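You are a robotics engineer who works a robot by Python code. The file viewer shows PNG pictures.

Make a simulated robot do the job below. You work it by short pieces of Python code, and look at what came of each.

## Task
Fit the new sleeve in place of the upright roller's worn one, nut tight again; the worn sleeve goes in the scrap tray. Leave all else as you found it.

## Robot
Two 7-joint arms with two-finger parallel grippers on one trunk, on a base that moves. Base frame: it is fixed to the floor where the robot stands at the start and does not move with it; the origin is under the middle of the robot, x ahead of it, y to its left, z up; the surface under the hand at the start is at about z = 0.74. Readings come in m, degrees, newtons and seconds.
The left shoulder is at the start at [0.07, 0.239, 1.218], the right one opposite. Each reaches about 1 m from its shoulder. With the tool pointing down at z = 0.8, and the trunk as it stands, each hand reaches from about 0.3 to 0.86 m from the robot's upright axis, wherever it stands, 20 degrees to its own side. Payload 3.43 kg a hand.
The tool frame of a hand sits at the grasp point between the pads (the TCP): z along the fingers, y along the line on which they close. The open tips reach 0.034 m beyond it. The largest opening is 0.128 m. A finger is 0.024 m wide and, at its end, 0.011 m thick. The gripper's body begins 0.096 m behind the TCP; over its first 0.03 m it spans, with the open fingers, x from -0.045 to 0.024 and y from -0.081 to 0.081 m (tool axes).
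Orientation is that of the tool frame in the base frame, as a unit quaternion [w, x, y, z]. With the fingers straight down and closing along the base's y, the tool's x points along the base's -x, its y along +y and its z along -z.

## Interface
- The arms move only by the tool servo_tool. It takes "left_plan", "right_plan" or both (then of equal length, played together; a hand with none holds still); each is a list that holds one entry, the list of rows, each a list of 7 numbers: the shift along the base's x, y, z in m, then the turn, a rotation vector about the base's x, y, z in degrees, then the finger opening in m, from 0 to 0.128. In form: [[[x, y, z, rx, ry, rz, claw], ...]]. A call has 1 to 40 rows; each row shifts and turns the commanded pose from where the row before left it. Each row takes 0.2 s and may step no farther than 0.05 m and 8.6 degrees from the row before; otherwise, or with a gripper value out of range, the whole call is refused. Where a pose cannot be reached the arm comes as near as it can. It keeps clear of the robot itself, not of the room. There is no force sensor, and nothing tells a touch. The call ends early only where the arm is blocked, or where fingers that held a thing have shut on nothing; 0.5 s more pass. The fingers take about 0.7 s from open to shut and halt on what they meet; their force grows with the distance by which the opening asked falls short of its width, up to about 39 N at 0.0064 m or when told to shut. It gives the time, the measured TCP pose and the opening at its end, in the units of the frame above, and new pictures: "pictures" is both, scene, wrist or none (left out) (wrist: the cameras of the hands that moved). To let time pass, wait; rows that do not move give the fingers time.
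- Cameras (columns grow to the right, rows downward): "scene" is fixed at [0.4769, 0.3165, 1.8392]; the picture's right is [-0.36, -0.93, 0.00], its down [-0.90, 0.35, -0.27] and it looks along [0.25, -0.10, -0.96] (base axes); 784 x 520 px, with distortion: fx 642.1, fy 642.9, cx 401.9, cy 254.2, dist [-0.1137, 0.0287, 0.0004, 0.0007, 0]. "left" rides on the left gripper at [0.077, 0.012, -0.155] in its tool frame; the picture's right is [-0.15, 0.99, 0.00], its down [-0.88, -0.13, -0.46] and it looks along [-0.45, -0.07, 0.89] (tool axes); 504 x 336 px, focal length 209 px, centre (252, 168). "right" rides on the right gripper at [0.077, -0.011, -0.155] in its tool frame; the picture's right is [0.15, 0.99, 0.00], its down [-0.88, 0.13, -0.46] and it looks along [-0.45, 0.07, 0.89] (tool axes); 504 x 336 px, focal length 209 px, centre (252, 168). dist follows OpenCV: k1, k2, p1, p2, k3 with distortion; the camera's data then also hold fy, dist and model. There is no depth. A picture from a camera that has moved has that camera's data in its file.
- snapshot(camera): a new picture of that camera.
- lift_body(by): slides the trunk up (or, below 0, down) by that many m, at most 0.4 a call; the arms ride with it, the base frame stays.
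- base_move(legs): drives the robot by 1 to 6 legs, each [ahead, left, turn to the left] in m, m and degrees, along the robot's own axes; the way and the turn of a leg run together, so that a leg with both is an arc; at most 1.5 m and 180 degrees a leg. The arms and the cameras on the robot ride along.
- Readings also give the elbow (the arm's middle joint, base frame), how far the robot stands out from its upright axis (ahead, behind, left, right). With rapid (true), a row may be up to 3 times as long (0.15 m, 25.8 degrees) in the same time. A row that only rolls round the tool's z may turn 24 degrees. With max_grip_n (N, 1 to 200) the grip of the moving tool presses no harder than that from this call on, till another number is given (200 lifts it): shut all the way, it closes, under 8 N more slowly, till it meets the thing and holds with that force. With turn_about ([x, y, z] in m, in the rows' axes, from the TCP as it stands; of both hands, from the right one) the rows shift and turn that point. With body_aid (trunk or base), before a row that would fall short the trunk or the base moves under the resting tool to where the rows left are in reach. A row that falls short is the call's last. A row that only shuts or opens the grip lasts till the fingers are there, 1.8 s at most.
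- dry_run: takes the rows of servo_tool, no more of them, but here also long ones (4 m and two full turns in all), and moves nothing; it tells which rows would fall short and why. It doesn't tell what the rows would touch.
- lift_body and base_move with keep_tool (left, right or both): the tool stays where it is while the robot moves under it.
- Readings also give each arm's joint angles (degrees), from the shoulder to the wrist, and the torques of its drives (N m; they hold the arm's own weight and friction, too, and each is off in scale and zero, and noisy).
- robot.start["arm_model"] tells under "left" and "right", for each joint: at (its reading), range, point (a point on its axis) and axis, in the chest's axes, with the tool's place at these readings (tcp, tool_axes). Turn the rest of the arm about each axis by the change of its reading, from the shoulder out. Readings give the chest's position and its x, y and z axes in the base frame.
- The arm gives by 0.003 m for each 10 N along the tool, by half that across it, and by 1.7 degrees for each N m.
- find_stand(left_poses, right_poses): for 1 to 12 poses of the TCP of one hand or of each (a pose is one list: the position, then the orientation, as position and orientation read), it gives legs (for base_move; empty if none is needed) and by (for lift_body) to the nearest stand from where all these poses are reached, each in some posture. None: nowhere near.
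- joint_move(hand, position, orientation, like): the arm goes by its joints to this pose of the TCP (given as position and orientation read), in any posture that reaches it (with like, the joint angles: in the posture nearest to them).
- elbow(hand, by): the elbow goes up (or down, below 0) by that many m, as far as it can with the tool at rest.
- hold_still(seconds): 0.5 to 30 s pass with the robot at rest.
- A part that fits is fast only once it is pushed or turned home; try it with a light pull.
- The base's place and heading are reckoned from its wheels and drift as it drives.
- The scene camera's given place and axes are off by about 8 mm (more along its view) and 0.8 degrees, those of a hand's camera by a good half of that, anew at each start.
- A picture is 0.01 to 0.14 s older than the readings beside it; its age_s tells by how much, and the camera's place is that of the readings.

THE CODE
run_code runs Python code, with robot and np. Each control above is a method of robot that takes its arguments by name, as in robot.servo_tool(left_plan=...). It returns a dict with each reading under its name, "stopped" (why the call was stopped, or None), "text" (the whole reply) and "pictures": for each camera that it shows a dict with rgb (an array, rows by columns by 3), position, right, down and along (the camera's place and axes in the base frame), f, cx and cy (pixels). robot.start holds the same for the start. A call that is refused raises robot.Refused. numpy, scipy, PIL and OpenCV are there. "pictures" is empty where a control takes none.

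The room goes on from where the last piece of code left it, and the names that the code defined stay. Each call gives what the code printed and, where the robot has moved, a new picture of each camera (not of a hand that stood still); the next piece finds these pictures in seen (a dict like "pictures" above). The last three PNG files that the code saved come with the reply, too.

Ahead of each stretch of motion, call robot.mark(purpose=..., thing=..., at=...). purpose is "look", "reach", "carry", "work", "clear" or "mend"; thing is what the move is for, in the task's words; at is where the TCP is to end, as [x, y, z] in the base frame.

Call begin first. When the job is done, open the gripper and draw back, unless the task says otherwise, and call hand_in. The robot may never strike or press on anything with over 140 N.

Request:
begin()

```text
The code runs in /workdir/runs/start0.
t: 0.0
left_position: [0.4729, 0.5075, 1.2056]
left_orientation: [0.001, -0.001, 1.0, 0.001]
left_width: 0.1279
left_joint angles: [-11.3, 120.4, 19.9, 103.6, 120.3, -88.9, 21.8]
left_joint torques: [12.51, 18.68, 8.76, -3.57, -0.03, -0.04, -0.07]
left_elbow: [0.1438, 0.6015, 1.4332]
right_position: [0.6701, 0.026, 1.1614]
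right_orientation: [0.0, 0.0, 1.0, -0.001]
right_width: 0.1282
right_joint angles: [97.4, 4.8, -71.5, 67.0, -90.7, 110.4, -116.7]
right_joint torques: [31.15, -1.28, 6.57, 1.22, 0.04, 0.32, 0.05]
right_elbow: [0.4935, -0.2462, 1.2841]
trunk travel left (down, up): [-0.698, 0.242]
robot x, y, heading: [-0.0028, 0.0021, 0.0]
stands out: [0.724, 0.299, 0.69, 0.325]
chest position: [0.0044, 0.0018, 1.2175]
chest axes: [[1.0, 0.0, -0.0038], [0.0, 1.0, -0.002], [0.0038, 0.002, 1.0]]
at 0 s; pictures: scene, right, left
```

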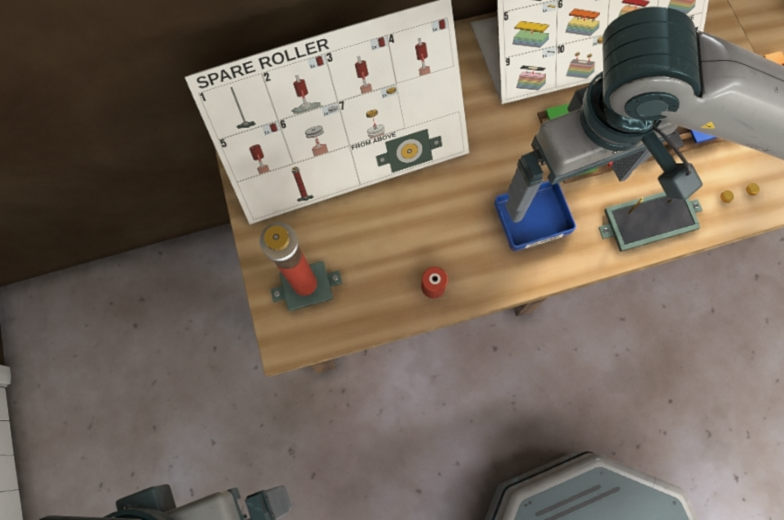

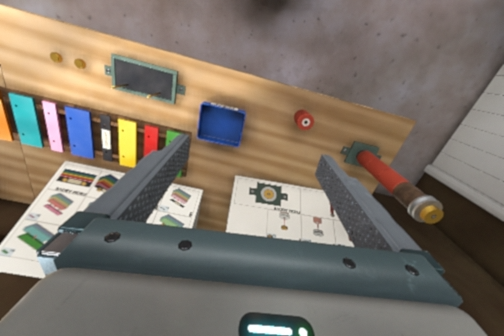

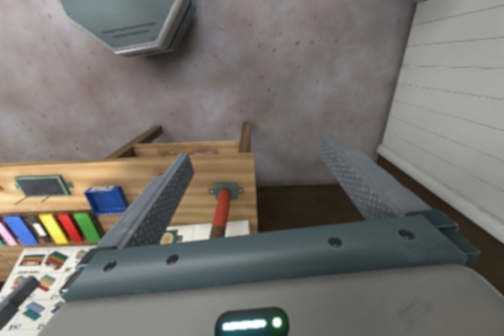

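```python
from PIL import Image
import cv2
S=robot.start
print(S.keys())
for k,p in S['pictures'].items():
    print(k,{kk:(vv if kk!='rgb' else vv.shape) for kk,vv in p.items()})
print(S['arm_model'])
def crop(rgb,x0,y0,x1,y1,s,fn):
    im=Image.fromarray(rgb[y0:y1,x0:x1]).resize(((x1-x0)*s,(y1-y0)*s),Image.BICUBIC); im.save(fn)
sc=S['pictures']['scene']['rgb']
crop(sc,180,0,480,230,4,'a.png')
crop(sc,240,200,480,330,5,'b.png')
crop(S['pictures']['right']['rgb'],280,90,460,240,6,'c.png')
```

```text
dict_keys(['stopped', 'text', 't', 'left_position', 'left_orientation', 'left_width', 'left_joint angles', 'left_joint torques', 'left_elbow', 'right_position', 'right_orientation', 'right_width', 'right_joint angles', 'right_joint torques', 'right_elbow', 'trunk travel left (down, up)', 'robot x, y, heading', 'stands out', 'chest position', 'chest axes', 'pictures', 'arm_model'])
scene {'position': array([0.4769, 0.3165, 1.8392]), 'right': array([-0.3612, -0.9325,  0.    ]), 'down': array([-0.8976,  0.3477, -0.2709]), 'along': array([ 0.2526, -0.0978, -0.9626]), 'f': 642.1, 'cx': 401.9, 'cy': 254.2, 'fy': 642.9, 'dist': array([-0.1137,  0.0287,  0.0004,  0.0007,  0.    ]), 'model': 'radial', 'age_s': 0.025, 'rgb': (520, 784, 3)}
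right {'position': array([0.5926, 0.0136, 1.3168]), 'right': array([-1.467e-01,  9.892e-01, -7.000e-04]), 'down': array([0.8807, 0.1309, 0.4553]), 'along': array([ 0.4504,  0.0662, -0.8904]), 'f': 208.7, 'cx': 252.0, 'cy': 168.0, 'age_s': 0.019, 'rgb': (336, 504, 3)}
left {'position': array([0.3962, 0.5168, 1.3624]), 'right': array([ 0.1454,  0.9894, -0.0011]), 'down': array([ 0.881 , -0.129 ,  0.4551]), 'along': array([ 0.45  , -0.0672, -0.8905]), 'f': 208.7, 'cx': 252.0, 'cy': 168.0, 'age_s': 0.031, 'rgb': (336, 504, 3)}
{'left': {'at': [-11.34, 120.44, 19.9, 103.59, 120.33, -88.89, 21.79], 'range': [[-66.0, 170.0], [-23.0, 147.0], [-147.0, 147.0], [2.0, 144.0], [-164.0, 164.0], [-115.0, 115.0], [-172.0, 172.0]], 'point': [[0.0653, 0.1609, 0.0009], [0.0653, 0.237, 0.0011], [0.0779, 0.3477, 0.0652], [0.1391, 0.6003, 0.2182], [0.2498, 0.5865, 0.2334], [0.4624, 0.5017, 0.2302], [0.4628, 0.5019, 0.1752]], 'axis': [[0.0, -1.0, -0.002], [0.9812, 0.0004, -0.1929], [-0.0977, -0.8612, -0.4988], [0.1777, 0.4781, -0.8602], [-0.9288, 0.3702, 0.0139], [-0.3703, -0.9289, -0.0057], [-0.0071, -0.0033, 1.0]], 'slides': [False, False, False, False, False, False, False], 'tcp': [0.4641, 0.5025, -0.0058], 'tool_axes': [[-1.0, -0.0009, -0.0071], [-0.001, 1.0, 0.0033], [0.0071, 0.0033, -1.0]]}, 'right': {'at': [97.38, 4.83, -71.45, 67.05, -90.71, 110.35, -116.71], 'range': [[-66.0, 170.0], [-23.0, 147.0], [-147.0, 147.0], [2.0, 144.0], [-164.0, 164.0], [-115.0, 115.0], [-172.0, 172.0]], 'point': [[0.0653, -0.1657, 0.0003], [0.0653, -0.2418, 0.0001], [0.1923, -0.2527, 0.0171], [0.4897, -0.2472, 0.0672], [0.564, -0.1716, 0.105], [0.66, 0.0198, 0.1859], [0.6604, 0.02, 0.1309]], 'axis': [[0.0, -1.0, -0.002], [0.1323, 0.002, -0.9912], [0.9877, -0.0844, 0.1316], [-0.1519, -0.3188, 0.9356], [0.4192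, 0.8364, 0.3531], [-0.8931, 0.4498, -0.0051], [0.0071, 0.0028, -1.0]], 'slides': [False, False, False, False, False, False, False], 'tcp': [0.6617, 0.0205, -0.0501], 'tool_axes': [[-1.0, 0.0004, -0.0071], [0.0004, 1.0, 0.0028], [0.0071, 0.0028, -1.0]]}}
at 0 s; pictures: a.png, b.png, c.png
```

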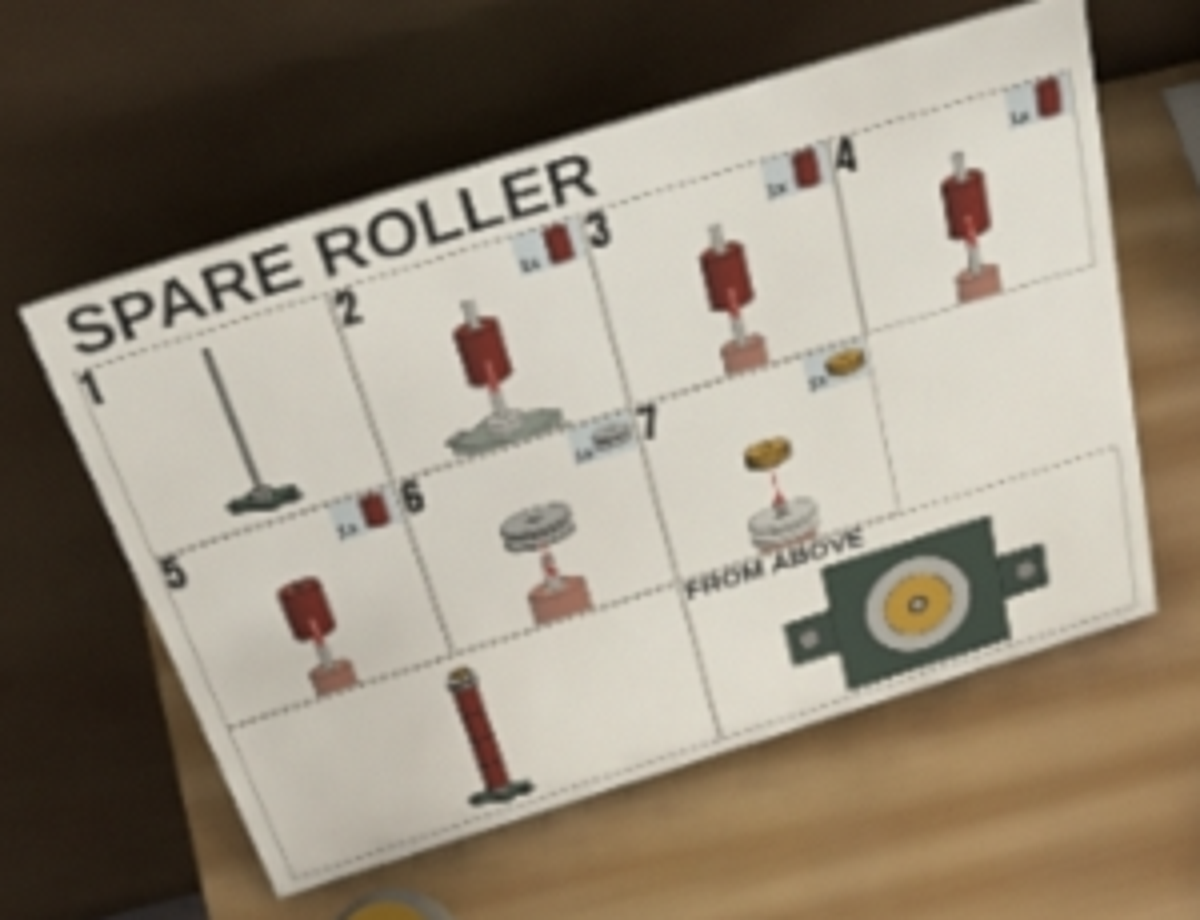

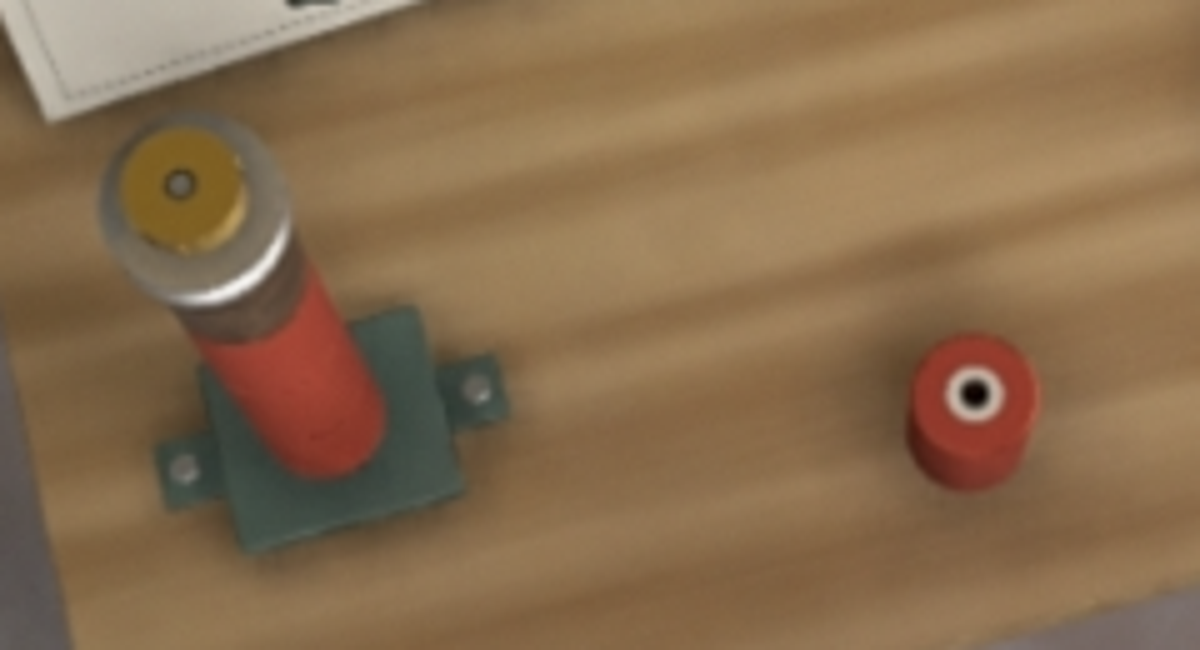

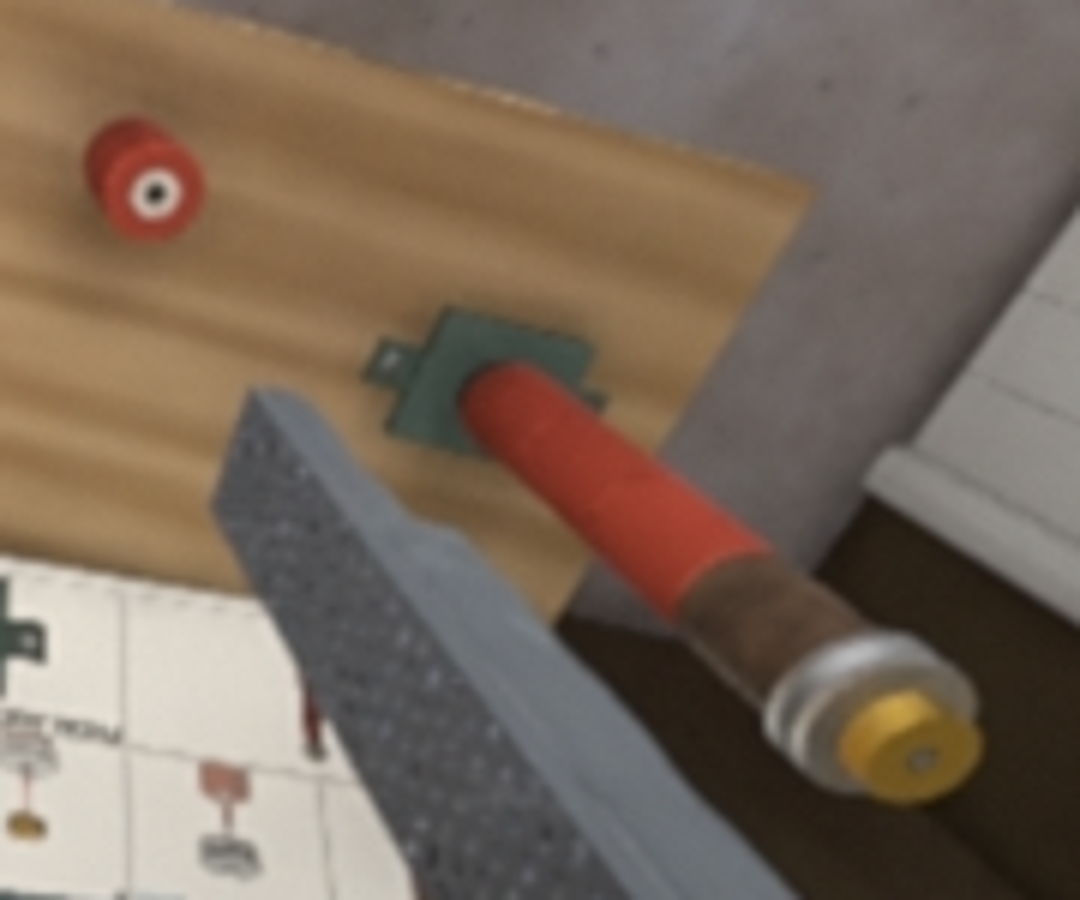

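```python
def avg(cam,n=6):
    ps=[robot.snapshot(camera=cam)['pictures'][cam] for i in range(n)]
    p=dict(ps[-1]); p['rgb']=np.mean([q['rgb'].astype(float) for q in ps],0).round().astype(np.uint8)
    return p
P0={c:avg(c,4) for c in ['scene','left','right']}
for c in P0: print(c,P0[c]['position'],P0[c]['along'])
crop(P0['scene']['rgb'],470,160,784,280,4,'a.png')
crop(P0['left']['rgb'],120,110,300,260,6,'b.png')
crop(P0['right']['rgb'],170,70,350,190,6,'c.png')
```

```text
scene [0.4769 0.3165 1.8392] [ 0.2526 -0.0978 -0.9626]
left [0.3962 0.5168 1.3624] [ 0.45   -0.0672 -0.8905]
right [0.5926 0.0136 1.3168] [ 0.4504  0.0662 -0.8904]
at 0 s; pictures: a.png, b.png, c.png
```

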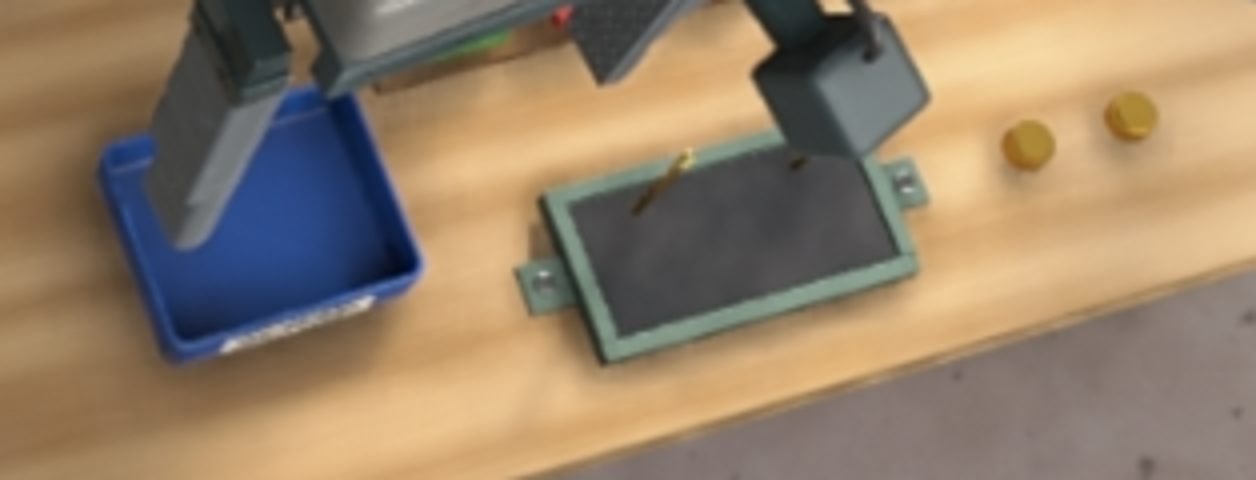

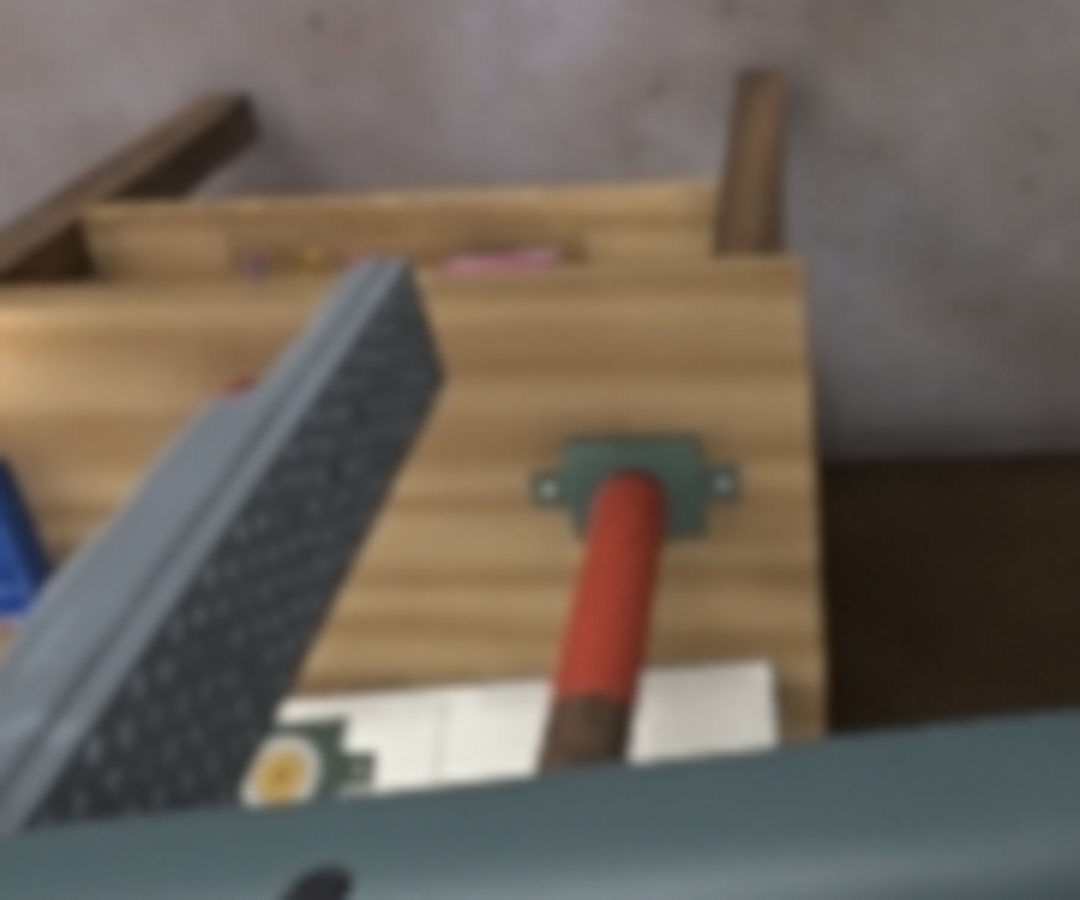

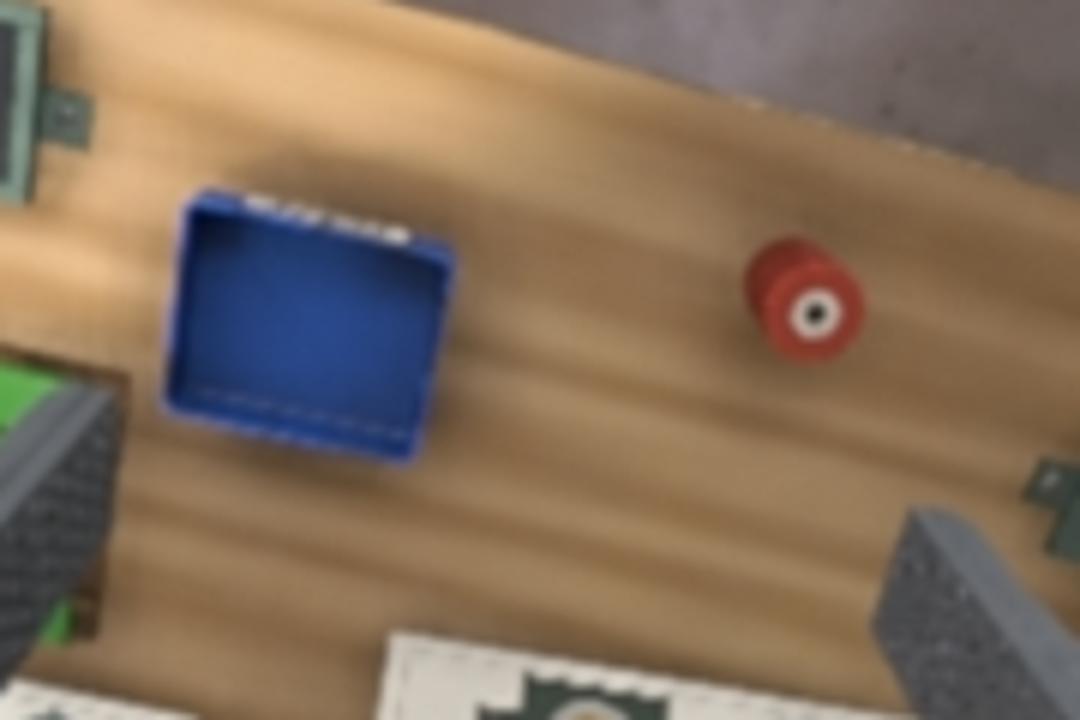

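```python
from scipy.spatial.transform import Rotation as Rot
def ray(p,u,v):
    if 'dist' in p:
        K=np.array([[p['f'],0,p['cx']],[0,p['fy'],p['cy']],[0,0,1]])
        x,y=cv2.undistortPoints(np.array([[[u,v]]],float),K,np.array(p['dist']))[0,0]
    else: x,y=(u-p['cx'])/p['f'],(v-p['cy'])/p['f']
    d=p['along']+x*p['right']+y*p['down']; return np.array(p['position']),d/np.linalg.norm(d)
def proj(p,X):
    X=np.atleast_2d(X)-p['position']
    c=np.stack([X@p['right'],X@p['down'],X@p['along']],1)
    if 'dist' in p:
        K=np.array([[p['f'],0,p['cx']],[0,p['fy'],p['cy']],[0,0,1]])
        return cv2.projectPoints(c,np.zeros(3),np.zeros(3),K,np.array(p['dist']))[0][:,0]
    return c[:,:2]/c[:,2:]*p['f']+[p['cx'],p['cy']]
def onz(p,u,v,z):
    o,d=ray(p,u,v); return o+d*(z-o[2])/d[2]
def tri(obs):
    A=np.zeros((3,3));b=np.zeros(3);R=[ray(*o) for o in obs]
    for o,d in R:
        M=np.eye(3)-np.outer(d,d);A+=M;b+=M@o
    X=np.linalg.solve(A,b)
    return X,[round(float(np.linalg.norm(np.cross(X-o,d))),4) for o,d in R]
np.set_printoptions(precision=4,suppress=True)
s,l,r=P0['scene'],P0['left'],P0['right']
print('nut top',tri([(s,240+180/5,200+184/5),(r,280+921/6,90+760/6)]))
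print('new top',tri([(s,240+974/5,200+394/5),(r,280+156/6,90+193/6)]))
print('screw R',tri([(s,240+477/5,200+390/5),(r,280+391/6,90+361/6),(l,120+549/6,110+489/6)]))
print('screw L',tri([(s,240+185/5,200+468/5),(l,120+724/6,110+483/6)]))
print('corner',tri([(s,267,376),(r,280+817/6,90+187/6),(l,120+803/6,110+257/6)]))
print('tray',tri([(s,470+170/4,160+360/4),(r,170+455/6,70+255/6)]),tri([(s,470+422/4,160+270/4),(r,170+190/6,70+200/6)]),tri([(s,470+103/4,160+150/4),(r,170+412/6,70+462/6)]))
```

```text
nut top (array([0.7862, 0.3806, 1.0149]), [0.0085, 0.0085])
new top (array([0.7026, 0.1721, 0.781 ]), [0.0083, 0.0083])
screw R (array([0.7742, 0.3213, 0.7491]), [0.0125, 0.0087, 0.0047])
screw L (array([0.7614, 0.4275, 0.7932]), [0.0026, 0.0026])
corner (array([0.6598, 0.4899, 0.7371]), [0.0138, 0.013, 0.0065])
tray (array([0.711 , 0.0153, 0.7344]), [0.0084, 0.0084]) (array([ 0.7021, -0.102 ,  0.7548]), [0.0064, 0.0064]) (array([0.8033, 0.01  , 0.766 ]), [0.0075, 0.0075])
at 0 s; pictures: none, as the robot has not moved
```

```python
print('wall',onz(s,10,400,0),onz(s,22,515,0),onz(l,378,150,0),onz(l,415,5,0))
print('table edge',onz(s,267,376,.74),onz(s,520,305,.74),onz(s,780,227,.74))
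print('legs',onz(l,120+760/6,110+70/6,0),onz(l,120+230/6,110+95/6,0),onz(s,320,371,0),onz(s,520,314,0))
for z in (0.1,0.2,0.3): print('base',onz(s,590,452,z),onz(s,500,484,z),onz(l,115,55,z),onz(l,172,50,z))
print('card bottom',onz(s,250,224,.745),onz(s,469,153,.745))
for z in (0.85,0.9,0.95,1.0): 
    a,b=onz(s,185,77,z),onz(s,451,-3,z); print(z,a,b,np.linalg.norm(a-b))
q=[0,0,1,0]
print(robot.find_stand(left_poses=[[0.78,0.38,1.04]+q],right_poses=[[0.78,0.38,1.12]+q,[0.78,0.38,0.98]+q,[0.75,-0.05,0.8]+q])['text'])
crop(P0['scene']['rgb'],0,0,784,520,2,'a.png')
```

```text
wall [0.9615 1.3602 0.    ] [0.6363 1.4021 0.    ] [1.0724 1.3094 0.    ] [0.2601 1.3979 0.    ]
table edge [0.6477 0.4969 0.74  ] [0.605  0.0457 0.74  ] [ 0.5593 -0.4739  0.74  ]
legs [0.7407 0.4291 0.    ] [ 0.683  -0.1564  0.    ] [0.7222 0.4716 0.    ] [ 0.6668 -0.1258  0.    ]
base [ 0.2496 -0.1271  0.1   ] [0.2644 0.126  0.1   ] [ 0.2601 -0.2019  0.1   ] [0.2819 0.1058 0.1   ]
base [ 0.2627 -0.1016  0.2   ] [0.2766 0.137  0.2   ] [ 0.2709 -0.145   0.2   ] [0.291  0.1384 0.2   ]
base [ 0.2757 -0.0761  0.3   ] [0.2888 0.1479 0.3   ] [ 0.2817 -0.088   0.3   ] [0.3    0.1709 0.3   ]
card bottom [0.916  0.4408 0.745 ] [0.9011 0.0184 0.745 ]
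0.85 [1.1807 0.4576 0.85  ] [ 1.1625 -0.0459  0.85  ] 0.5038732881919961
0.9 [1.1451 0.4505 0.9   ] [ 1.1279 -0.0276  0.9   ] 0.4784045615344952
0.95 [1.1095 0.4434 0.95  ] [ 1.0932 -0.0093  0.95  ] 0.45293583487699446
1.0 [1.074  0.4362 1.    ] [1.0585 0.009  1.    ] 0.4274671082194935
legs: [[0.3, 0.225, 0.0]]
by: 0.0
at 0 s; pictures: scene, a.png
```

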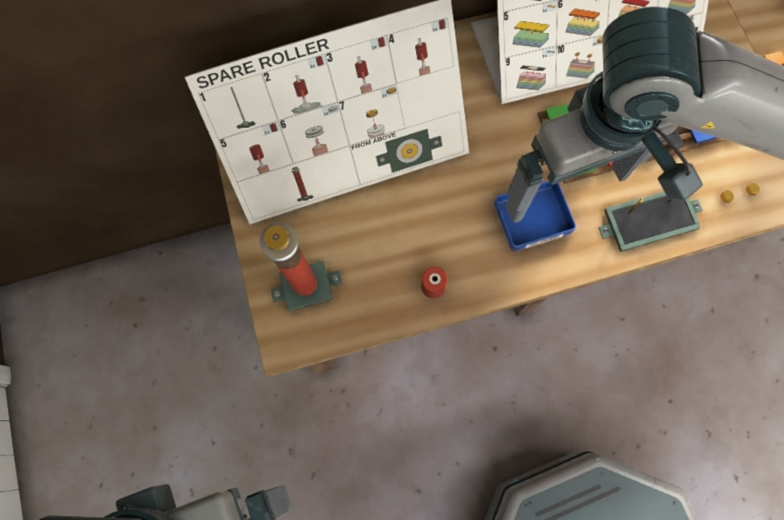

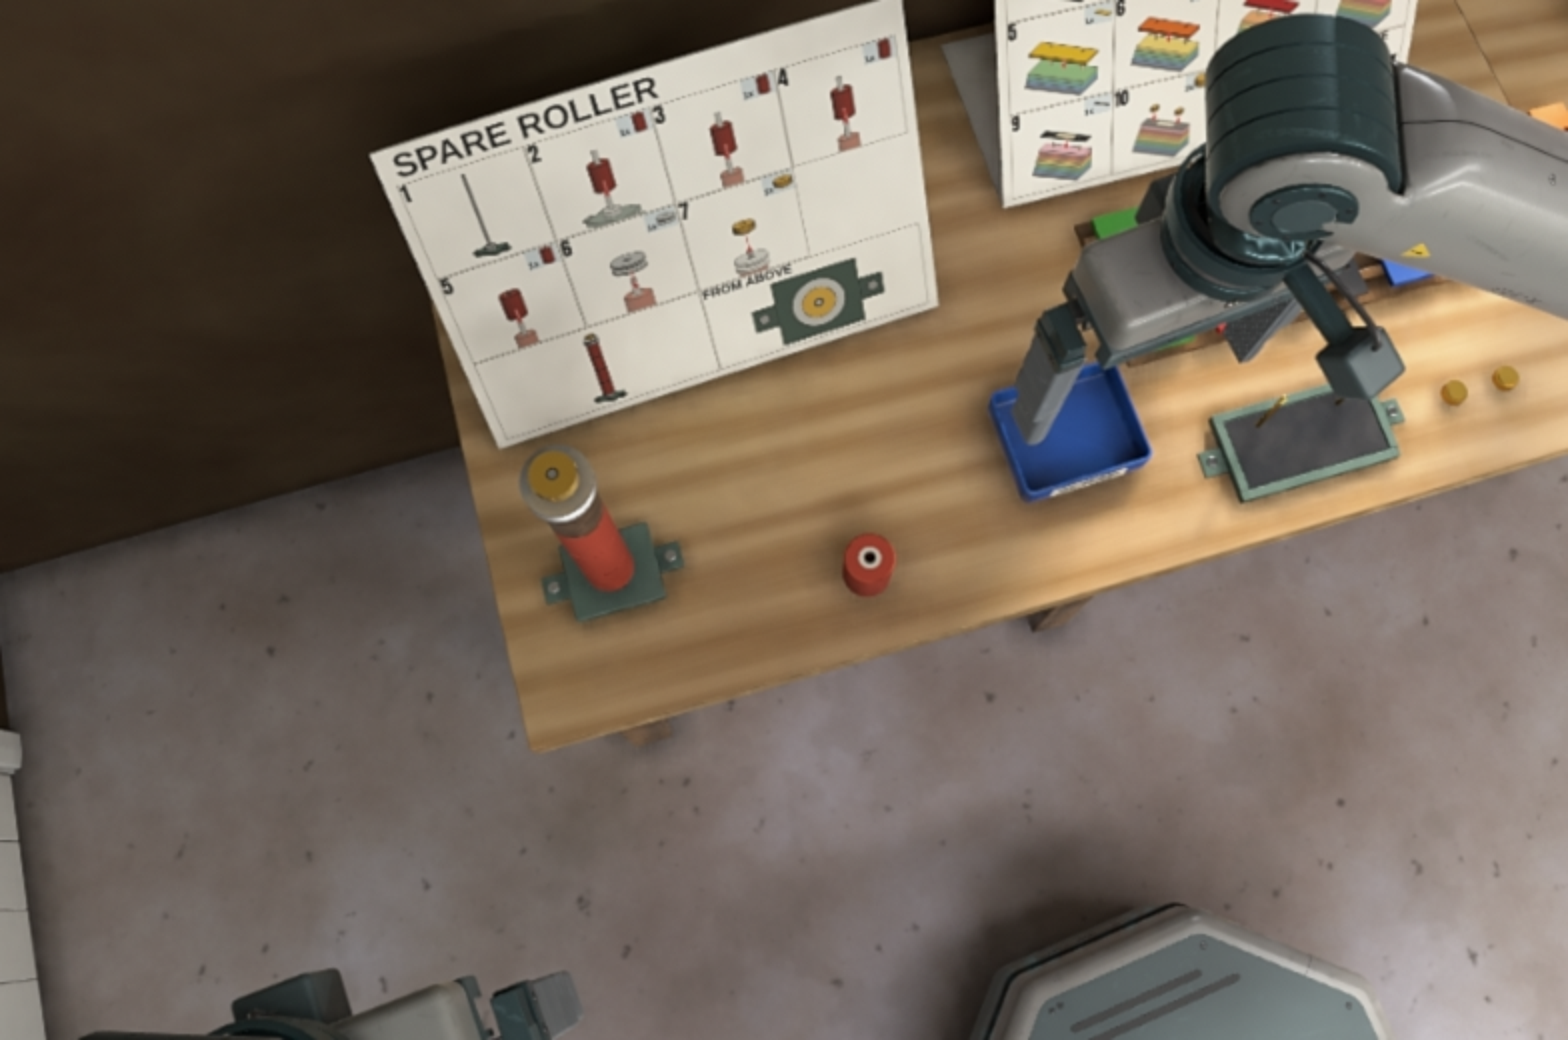

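```python
from scipy.optimize import least_squares
AM=S['arm_model']
def fk(h,q):
    m=AM[h];R=np.eye(3);t=np.zeros(3);pts=[]
    for i in range(7):
        p=np.array(m['point'][i]);a=np.array(m['axis'][i]);a=a/np.linalg.norm(a)
        pts.append(R@p+t)
        Ri=Rot.from_rotvec(a*np.radians(q[i]-m['at'][i])).as_matrix()
        t=t+R@(p-Ri@p);R=R@Ri
    return R@np.array(m['tcp'])+t,R@np.array(m['tool_axes']).T,pts
RD=np.diag([-1.,1,-1])
def Ry(yaw): return Rot.from_euler('z',yaw,degrees=True).as_matrix()@RD
def ik(h,pos,R,q0):
    rg=np.array(AM[h]['range']);mid=rg.mean(1);hw=(rg[:,1]-rg[:,0])/2
    def f(q):
        p,Rq,_=fk(h,q)
        return np.r_[(p-pos)*100,Rot.from_matrix(Rq@R.T).as_rotvec()*30,0.1*((q-mid)/hw)[:6]**3]
    o=least_squares(f,np.clip(q0,rg[:,0]+1,rg[:,1]-1),bounds=(rg[:,0],rg[:,1]))
    return o.x.round(0),round(float(np.abs(o.fun[:6]).max()),3),fk(h,o.x)[2][3].round(2)
for b in ([0.22,0.24,1.2175],[0.22,0.24,1.32],[0.24,0.28,1.2175]):
    print(b)
    for h,p in (('left',[.78,.38,1.04]),('left',[.78,.38,1.1]),('right',[.78,.38,1.0]),('right',[.78,.38,1.1]),('right',[.70,.17,.78]),('right',[.75,-.05,.8]),('right',[.67,.026,1.16])):
        print('  ',h,p,*ik(h,np.array(p)-b,Ry(0 if h=='left' else 20),AM[h]['at']))
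```

```text
[0.22, 0.24, 1.2175]
   left [0.78, 0.38, 1.04] [-66. 147.  66. 109. 106. -73.  70.] 0.599 [0.41 0.45 0.14]
   left [0.78, 0.38, 1.1] [-66. 147.  75. 106. 109. -83.  69.] 0.047 [0.41 0.44 0.15]
   right [0.78, 0.38, 1.0] [  99.   -3. -100.   81.  -79.   81. -117.] 0.0 [ 0.49 -0.19  0.07]
   right [0.78, 0.38, 1.1] [ 110.   -3. -100.   79.  -68.   84. -121.] 0.0 [ 0.47 -0.18  0.14]
   right [0.7, 0.17, 0.78] [  75.   25. -104.  111. -111.   77. -110.] 0.0 [ 0.45 -0.39 -0.11]
   right [0.75, -0.05, 0.8] [  72.   52.  -95.  109. -107.   76. -140.] 0.0 [ 0.34 -0.56 -0.09]
   right [0.67, 0.026, 1.16] [ 123.   47. -100.  124.  -64.   90. -125.] 0.0 [ 0.34 -0.53  0.17]
[0.22, 0.24, 1.32]
   left [0.78, 0.38, 1.04] [-66. 147.  51. 114. 100. -56.  71.] 2.612 [0.41 0.45 0.14]
   left [0.78, 0.38, 1.1] [-66. 147.  60. 111. 104. -66.  70.] 1.288 [0.41 0.45 0.14]
   right [0.78, 0.38, 1.0] [  88.   -3. -101.   80.  -90.   79. -116.] 0.0 [ 0.49 -0.18 -0.02]
   right [0.78, 0.38, 1.1] [  99.   -3. -100.   81.  -79.   81. -117.] 0.0 [ 0.49 -0.19  0.06]
   right [0.7, 0.17, 0.78] [  63.   24. -103.  101. -120.   73. -115.] 0.0 [ 0.42 -0.38 -0.19]
   right [0.75, -0.05, 0.8] [  60.   48.  -92.  100. -115.   70. -143.] 0.0 [ 0.34 -0.54 -0.16]
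   right [0.67, 0.026, 1.16] [ 110.   48. -101.  130.  -77.   85. -120.] 0.0 [ 0.36 -0.54  0.1 ]
[0.24, 0.28, 1.2175]
   left [0.78, 0.38, 1.04] [-66. 147.  68. 114. 105. -71.  75.] 2.268 [0.41 0.44 0.14]
   left [0.78, 0.38, 1.1] [-66. 147.  77. 111. 109. -80.  75.] 1.719 [0.41 0.44 0.15]
   right [0.78, 0.38, 1.0] [ 101.    3. -101.   91.  -79.   79. -113.] 0.0 [ 0.49 -0.23  0.07]
   right [0.78, 0.38, 1.1] [ 111.    2. -100.   89.  -68.   82. -117.] 0.0 [ 0.47 -0.23  0.15]
   right [0.7, 0.17, 0.78] [  73.   31. -104.  117. -113.   78. -110.] 0.0 [ 0.43 -0.44 -0.12]
   right [0.75, -0.05, 0.8] [  69.   57.  -93.  112. -108.   76. -143.] 0.0 [ 0.31 -0.59 -0.09]
   right [0.67, 0.026, 1.16] [ 123.   53. -100.  127.  -64.   92. -127.] 0.0 [ 0.3  -0.57  0.15]
at 0 s; pictures: none, as the robot has not moved
```

```python
rng=np.random.default_rng(0)
for b in ([0.22,0.24,1.2175],[0.24,0.22,1.2175]):
    sols=set()
    for i in range(25):
        rg=np.array(AM['left']['range']);q0=rng.uniform(rg[:,0],rg[:,1])
        q,e,el=ik('left',np.array([.78,.38,1.06])-b,Ry(0),q0)
        if e<0.1: sols.add((tuple(q),tuple(el)))
    print(b)
    for x in sols: print(np.array(x[0]),np.array(x[1]))
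```

```text
[0.22, 0.24, 1.2175]
[ 108.   34. -103.  108.  -76.   83. -109.] [0.42 0.45 0.11]
[ 106.   34. -101.  108.  103.  -85.   72.] [0.42 0.45 0.1 ]
[0.24, 0.22, 1.2175]
[ -59.  147.   59.  112.  -69.   70. -112.] [0.39 0.45 0.18]
[-59. 147.  59. 112. 111. -70.  68.] [0.39 0.45 0.18]
[ 107.   37. -101.  112.  103.  -85.   73.] [0.41 0.47 0.1 ]
[ 109.   37. -103.  112.  -77.   83. -107.] [0.41 0.47 0.11]
at 0 s; pictures: none, as the robot has not moved
```

```python
robot.mark(purpose='reach',thing='nut of the upright roller',at=[0.78,0.38,1.04])
o=robot.base_move(legs=[[0.22,0.24,0]],keep_tool='right')
print(o['text']); last=o
```

```text
t: 7.2
left_position: [0.6929, 0.747, 1.205]
left_orientation: [-0.001, 0.001, 1.0, -0.001]
left_width: 0.1279
left_joint angles: [-11.5, 120.4, 19.9, 103.4, 120.3, -88.9, 21.6]
left_joint torques: [12.15, 19.42, 8.74, -3.84, -0.03, 0.08, -0.11]
left_elbow: [0.3647, 0.8448, 1.4349]
right_position: [0.6684, 0.0267, 1.1623]
right_orientation: [-0.001, 0.001, 1.0, -0.001]
right_width: 0.1282
right_joint angles: [92.4, 43.5, -59.5, 125.1, -68.7, 114.8, -93.2]
right_joint torques: [22.24, -1.96, 5.69, -1.9, -0.06, 0.42, 0.0]
right_elbow: [0.6185, -0.2725, 1.2495]
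trunk travel left (down, up): [-0.698, 0.242]
robot x, y, heading: [0.2202, 0.2416, 0.1]
stands out: [0.524, 0.299, 0.689, 0.596]
chest position: [0.2236, 0.2434, 1.2161]
chest axes: [[1.0, -0.0025, -0.003], [0.0025, 1.0, -0.0006], [0.003, 0.0006, 1.0]]
at 7 s; pictures: scene, left
```

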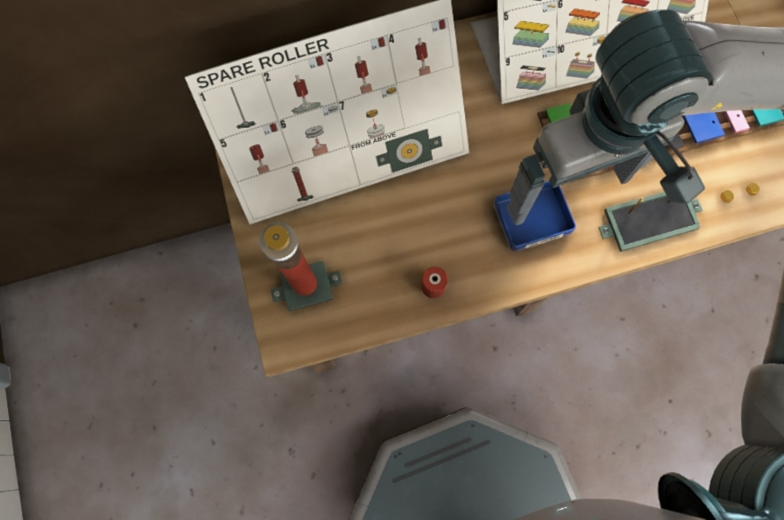

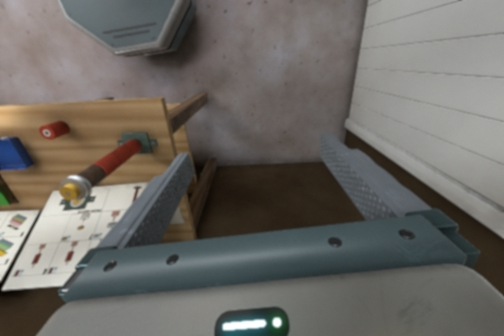

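```python
P1={c:avg(c,4) for c in ['left','right']}
crop(P1['left']['rgb'],30,110,170,220,8,'a.png')
crop(P1['right']['rgb'],280,90,460,240,6,'b.png')
print(P1['left']['position'],P1['right']['position'])
print(robot.dry_run(left_plan=[[[0.09,-0.365,-0.09,0,0,-200,0.06],[0,0,-0.075,0,0,-30,0.06],[0,0,0,0,0,160,0.03],[0,0,0,0,0,160,0.03]]])['text'])
q0=np.array(o['left_joint angles']);q1=np.array([106,34,-101,108,103,-85,-60])
for a in np.linspace(0,1,11):
    p,R,pts=fk('left',q0+(q1-q0)*a); print(p+o['chest position'],R[:,2],pts[3])
```

```text
[0.6171 0.7585 1.3624] [0.5899 0.0155 1.3182]
left hand would fall short: row 2, 3, 4 (row 2: joint 1, 2 at its end (1 is at the shoulder); short by 0.047 m and 19.0 degrees; another posture of the arm reaches the last pose; with body_aid the robot looks for a place from which the rows are in reach)
[0.6883 0.7469 1.2096] [ 0.0059  0.0026 -1.    ] [0.1397 0.6005 0.2177]
[0.6604 0.7885 1.1734] [ 0.0389 -0.1079 -0.9934] [0.0963 0.6329 0.165 ]
[0.6483 0.7987 1.1237] [ 0.0606 -0.2313 -0.971 ] [0.077  0.6546 0.1015]
[0.6549 0.7785 1.0729] [ 0.0626 -0.3507 -0.9344] [0.084  0.6647 0.0368]
[0.6766 0.7323 1.0319] [ 0.0389 -0.4483 -0.8931] [ 0.1157  0.6632 -0.0192]
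[0.7055 0.6676 1.0072] [-0.009  -0.5074 -0.8617] [ 0.1672  0.6501 -0.058 ]
[0.7329 0.5935 0.9997] [-0.0692 -0.5153 -0.8542] [ 0.2306  0.6264 -0.0736]
[0.7529 0.52   1.0051] [-0.1211 -0.4645 -0.8773] [ 0.2969  0.593  -0.0634]
[0.7644 0.4565 1.0178] [-0.1402 -0.3544 -0.9245] [ 0.3566  0.5514 -0.028 ]
[0.771  0.4103 1.0335] [-0.1073 -0.1918 -0.9756] [0.4014 0.5031 0.0285]
[0.7785 0.3861 1.0525] [-0.0165  0.0103 -0.9998] [0.4252 0.4498 0.0997]
at 7 s; pictures: scene, a.png, b.png
```

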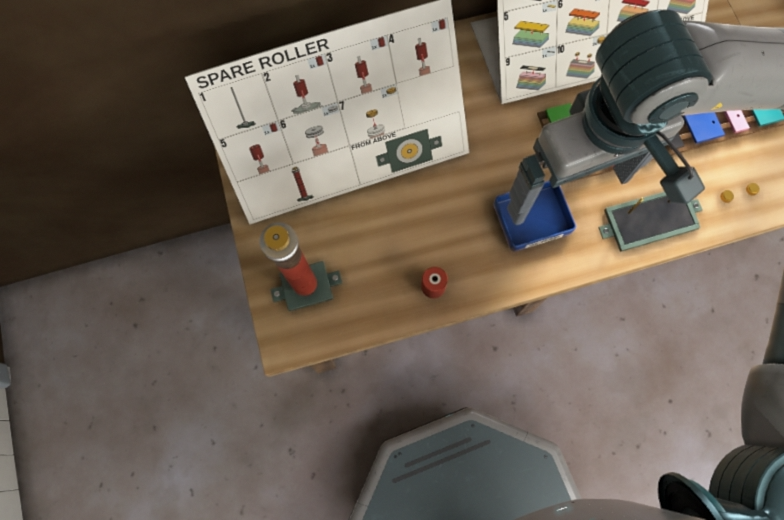

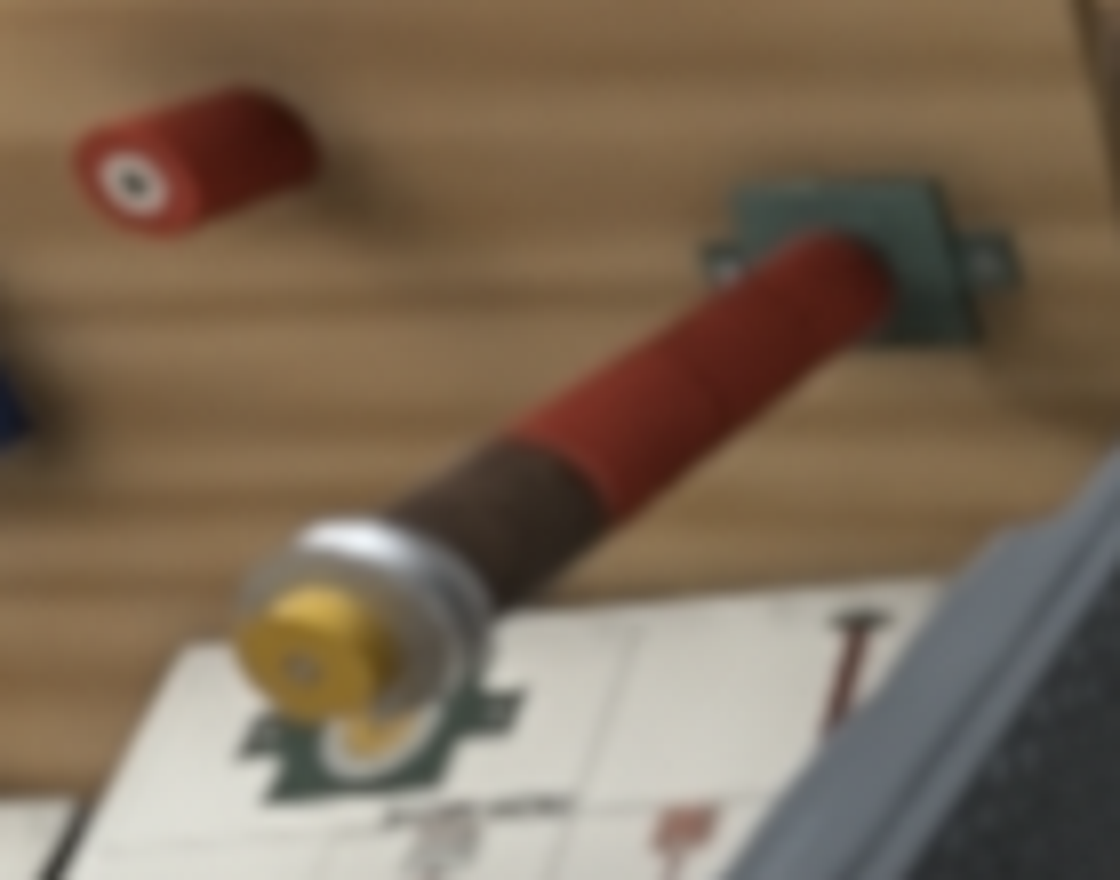

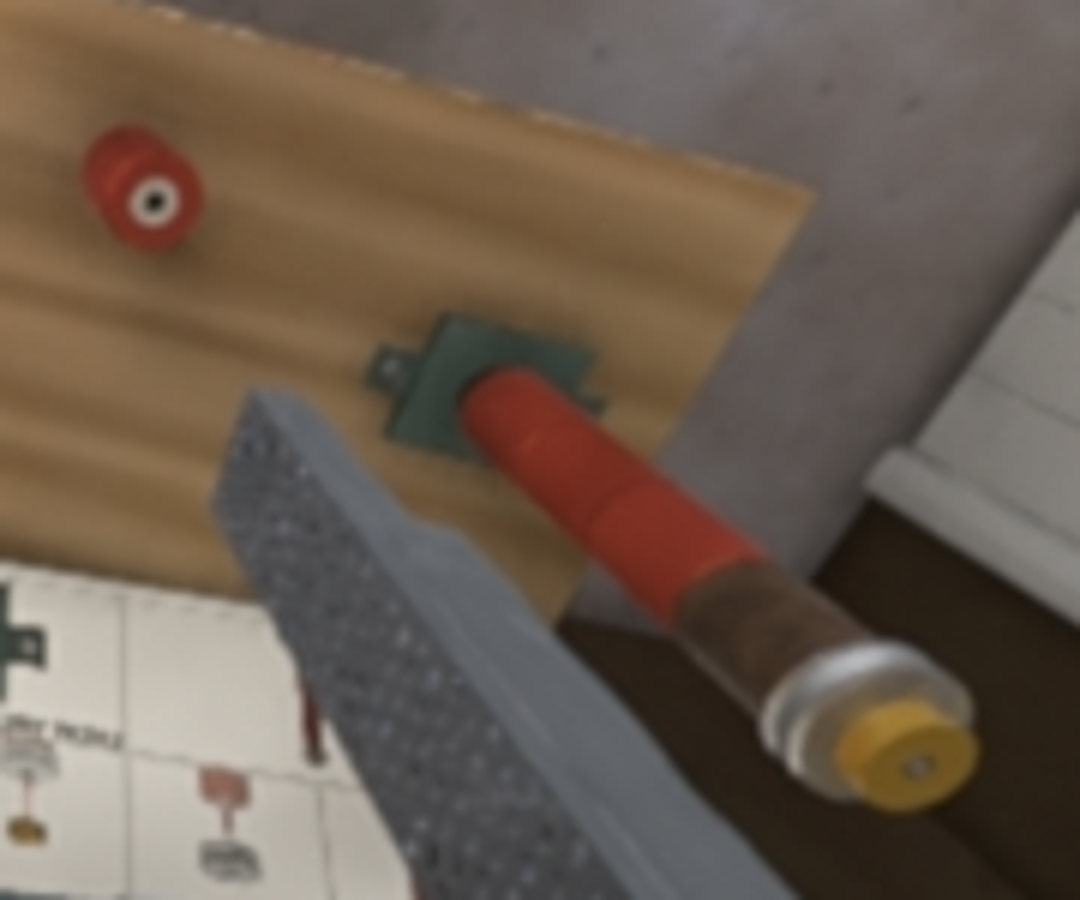

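```python
l1,r1=P1['left'],P1['right']
print('nut',tri([(l1,30+302/8,110+669/8),(r1,280+917/6,90+767/6)]))
print('new',tri([(l1,30+133/8,110+184/8),(r1,280+155/6,90+202/6)]))
def quat(R):
    x,y,z,w=Rot.from_matrix(R).as_quat(); return [w,x,y,z]
def qR(q): return Rot.from_quat([q[1],q[2],q[3],q[0]]).as_matrix()
tp=np.array([0.775,0.40,1.14])
q1,e,el=ik('left',tp-o['chest position'],Ry(-40),[106,34,-101,108,103,-85,30]);print(q1,e,el)
for a in np.linspace(0,1,6): print(fk('left',q0+(q1-q0)*a)[0]+o['chest position'])
robot.mark(purpose='reach',thing='nut of the upright roller',at=[0.78,0.38,1.04])
try:
    o=robot.joint_move(hand='left',position=tp.tolist(),orientation=quat(Ry(-40)),like=q1.tolist());print(o['text'])
except robot.Refused as e: print('refused',e)
```

```text
nut (array([0.7904, 0.3706, 1.0253]), [0.0, 0.0])
new (array([0.708 , 0.167 , 0.8033]), [0.0003, 0.0003])
[ 115.   35. -100.  106.  111.  -89.   29.] 0.0 [0.4  0.46 0.15]
[0.6883 0.7469 1.2096]
[0.6475 0.7956 1.1391]
[0.679  0.73   1.0647]
[0.7372 0.5956 1.0525]
[0.7669 0.4637 1.0889]
[0.7747 0.3961 1.1396]
t: 14.5
left_position: [0.7742, 0.3989, 1.1411]
left_orientation: [0.0, 0.341, 0.94, -0.002]
left_width: 0.1279
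left_joint angles: [113.3, 36.1, -96.7, 107.0, 110.0, -91.3, 30.3]
left_joint torques: [24.83, -3.21, 9.61, -2.07, 0.03, -0.18, -0.09]
left_elbow: [0.6261, 0.7077, 1.3577]
right_position: [0.6697, 0.0247, 1.1628]
right_orientation: [-0.001, 0.001, 1.0, -0.001]
right_width: 0.1282
right_joint angles: [93.1, 43.8, -60.2, 125.2, -68.5, 114.2, -93.3]
right_joint torques: [22.17, -2.67, 5.6, -2.26, -0.01, 0.52, 0.16]
right_elbow: [0.6143, -0.272, 1.2535]
trunk travel left (down, up): [-0.698, 0.242]
robot x, y, heading: [0.2202, 0.2415, 0.1]
stands out: [0.618, 0.299, 0.537, 0.598]
chest position: [0.2243, 0.2432, 1.2177]
chest axes: [[1.0, -0.0025, -0.0041], [0.0025, 1.0, 0.0003], [0.0041, -0.0003, 1.0]]
at 15 s; pictures: scene, left
```

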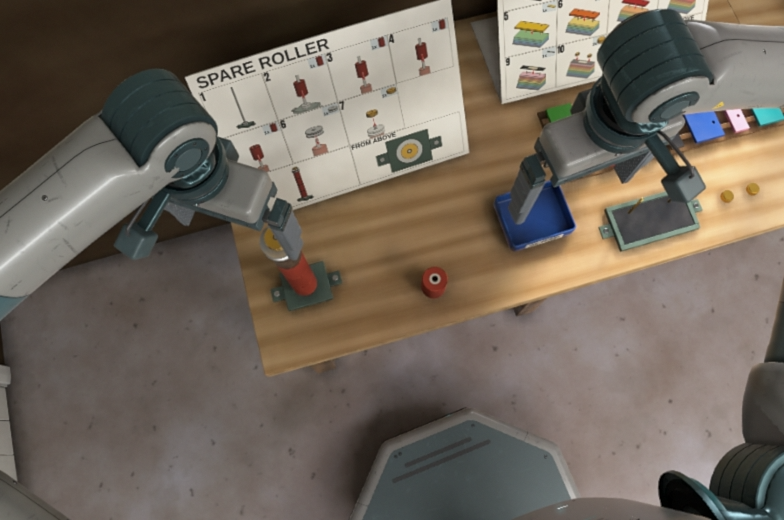

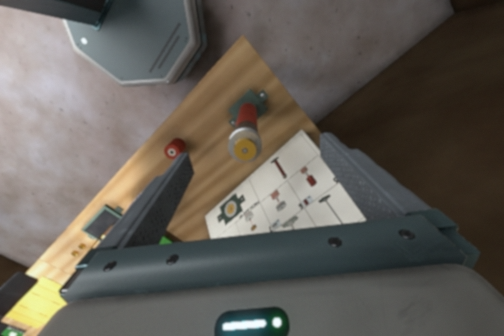

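```python
CMD={'left':[tp.copy(),-40.0,0.128],'right':[np.array([0.6694,0.0258,1.162]),0.0,0.128]}
def shot(cam,n=4):
    os_=[robot.snapshot(camera=cam) for i in range(n)]
    ps=[x['pictures'][cam] for x in os_]
    p=dict(ps[-1]); p['rgb']=np.mean([q['rgb'].astype(float) for q in ps],0).round().astype(np.uint8)
    if cam in CMD:
        p['cmd']=(CMD[cam][0].copy(),CMD[cam][1]); p['tcp']=np.array(o[cam+'_position']);p['q']=o[cam+'_orientation'];p['w']=o[cam+'_width']
    return p
l2=shot('left')
crop(l2['rgb'],150,80,290,190,8,'a.png')
print(robot.snapshot(camera='left')['text'])
print(l2['position'],Ry(-40).T@(l2['position']-tp),Ry(-40).T@l2['along'])
print(robot.dry_run(left_plan=[[[0.015,-0.03,-0.06,0,0,-185,0.06],[0,0,-0.03,0,0,0,0.06],[0,0,0,0,0,158,0.03],[0,0,0,0,0,158,0.03]]])['text'])
```

```text
taken
[0.7222 0.4574 1.296 ] [ 0.0773  0.01   -0.156 ] [-0.451  -0.0692  0.8898]
every row is in reach
at 15 s; pictures: scene, a.png
```

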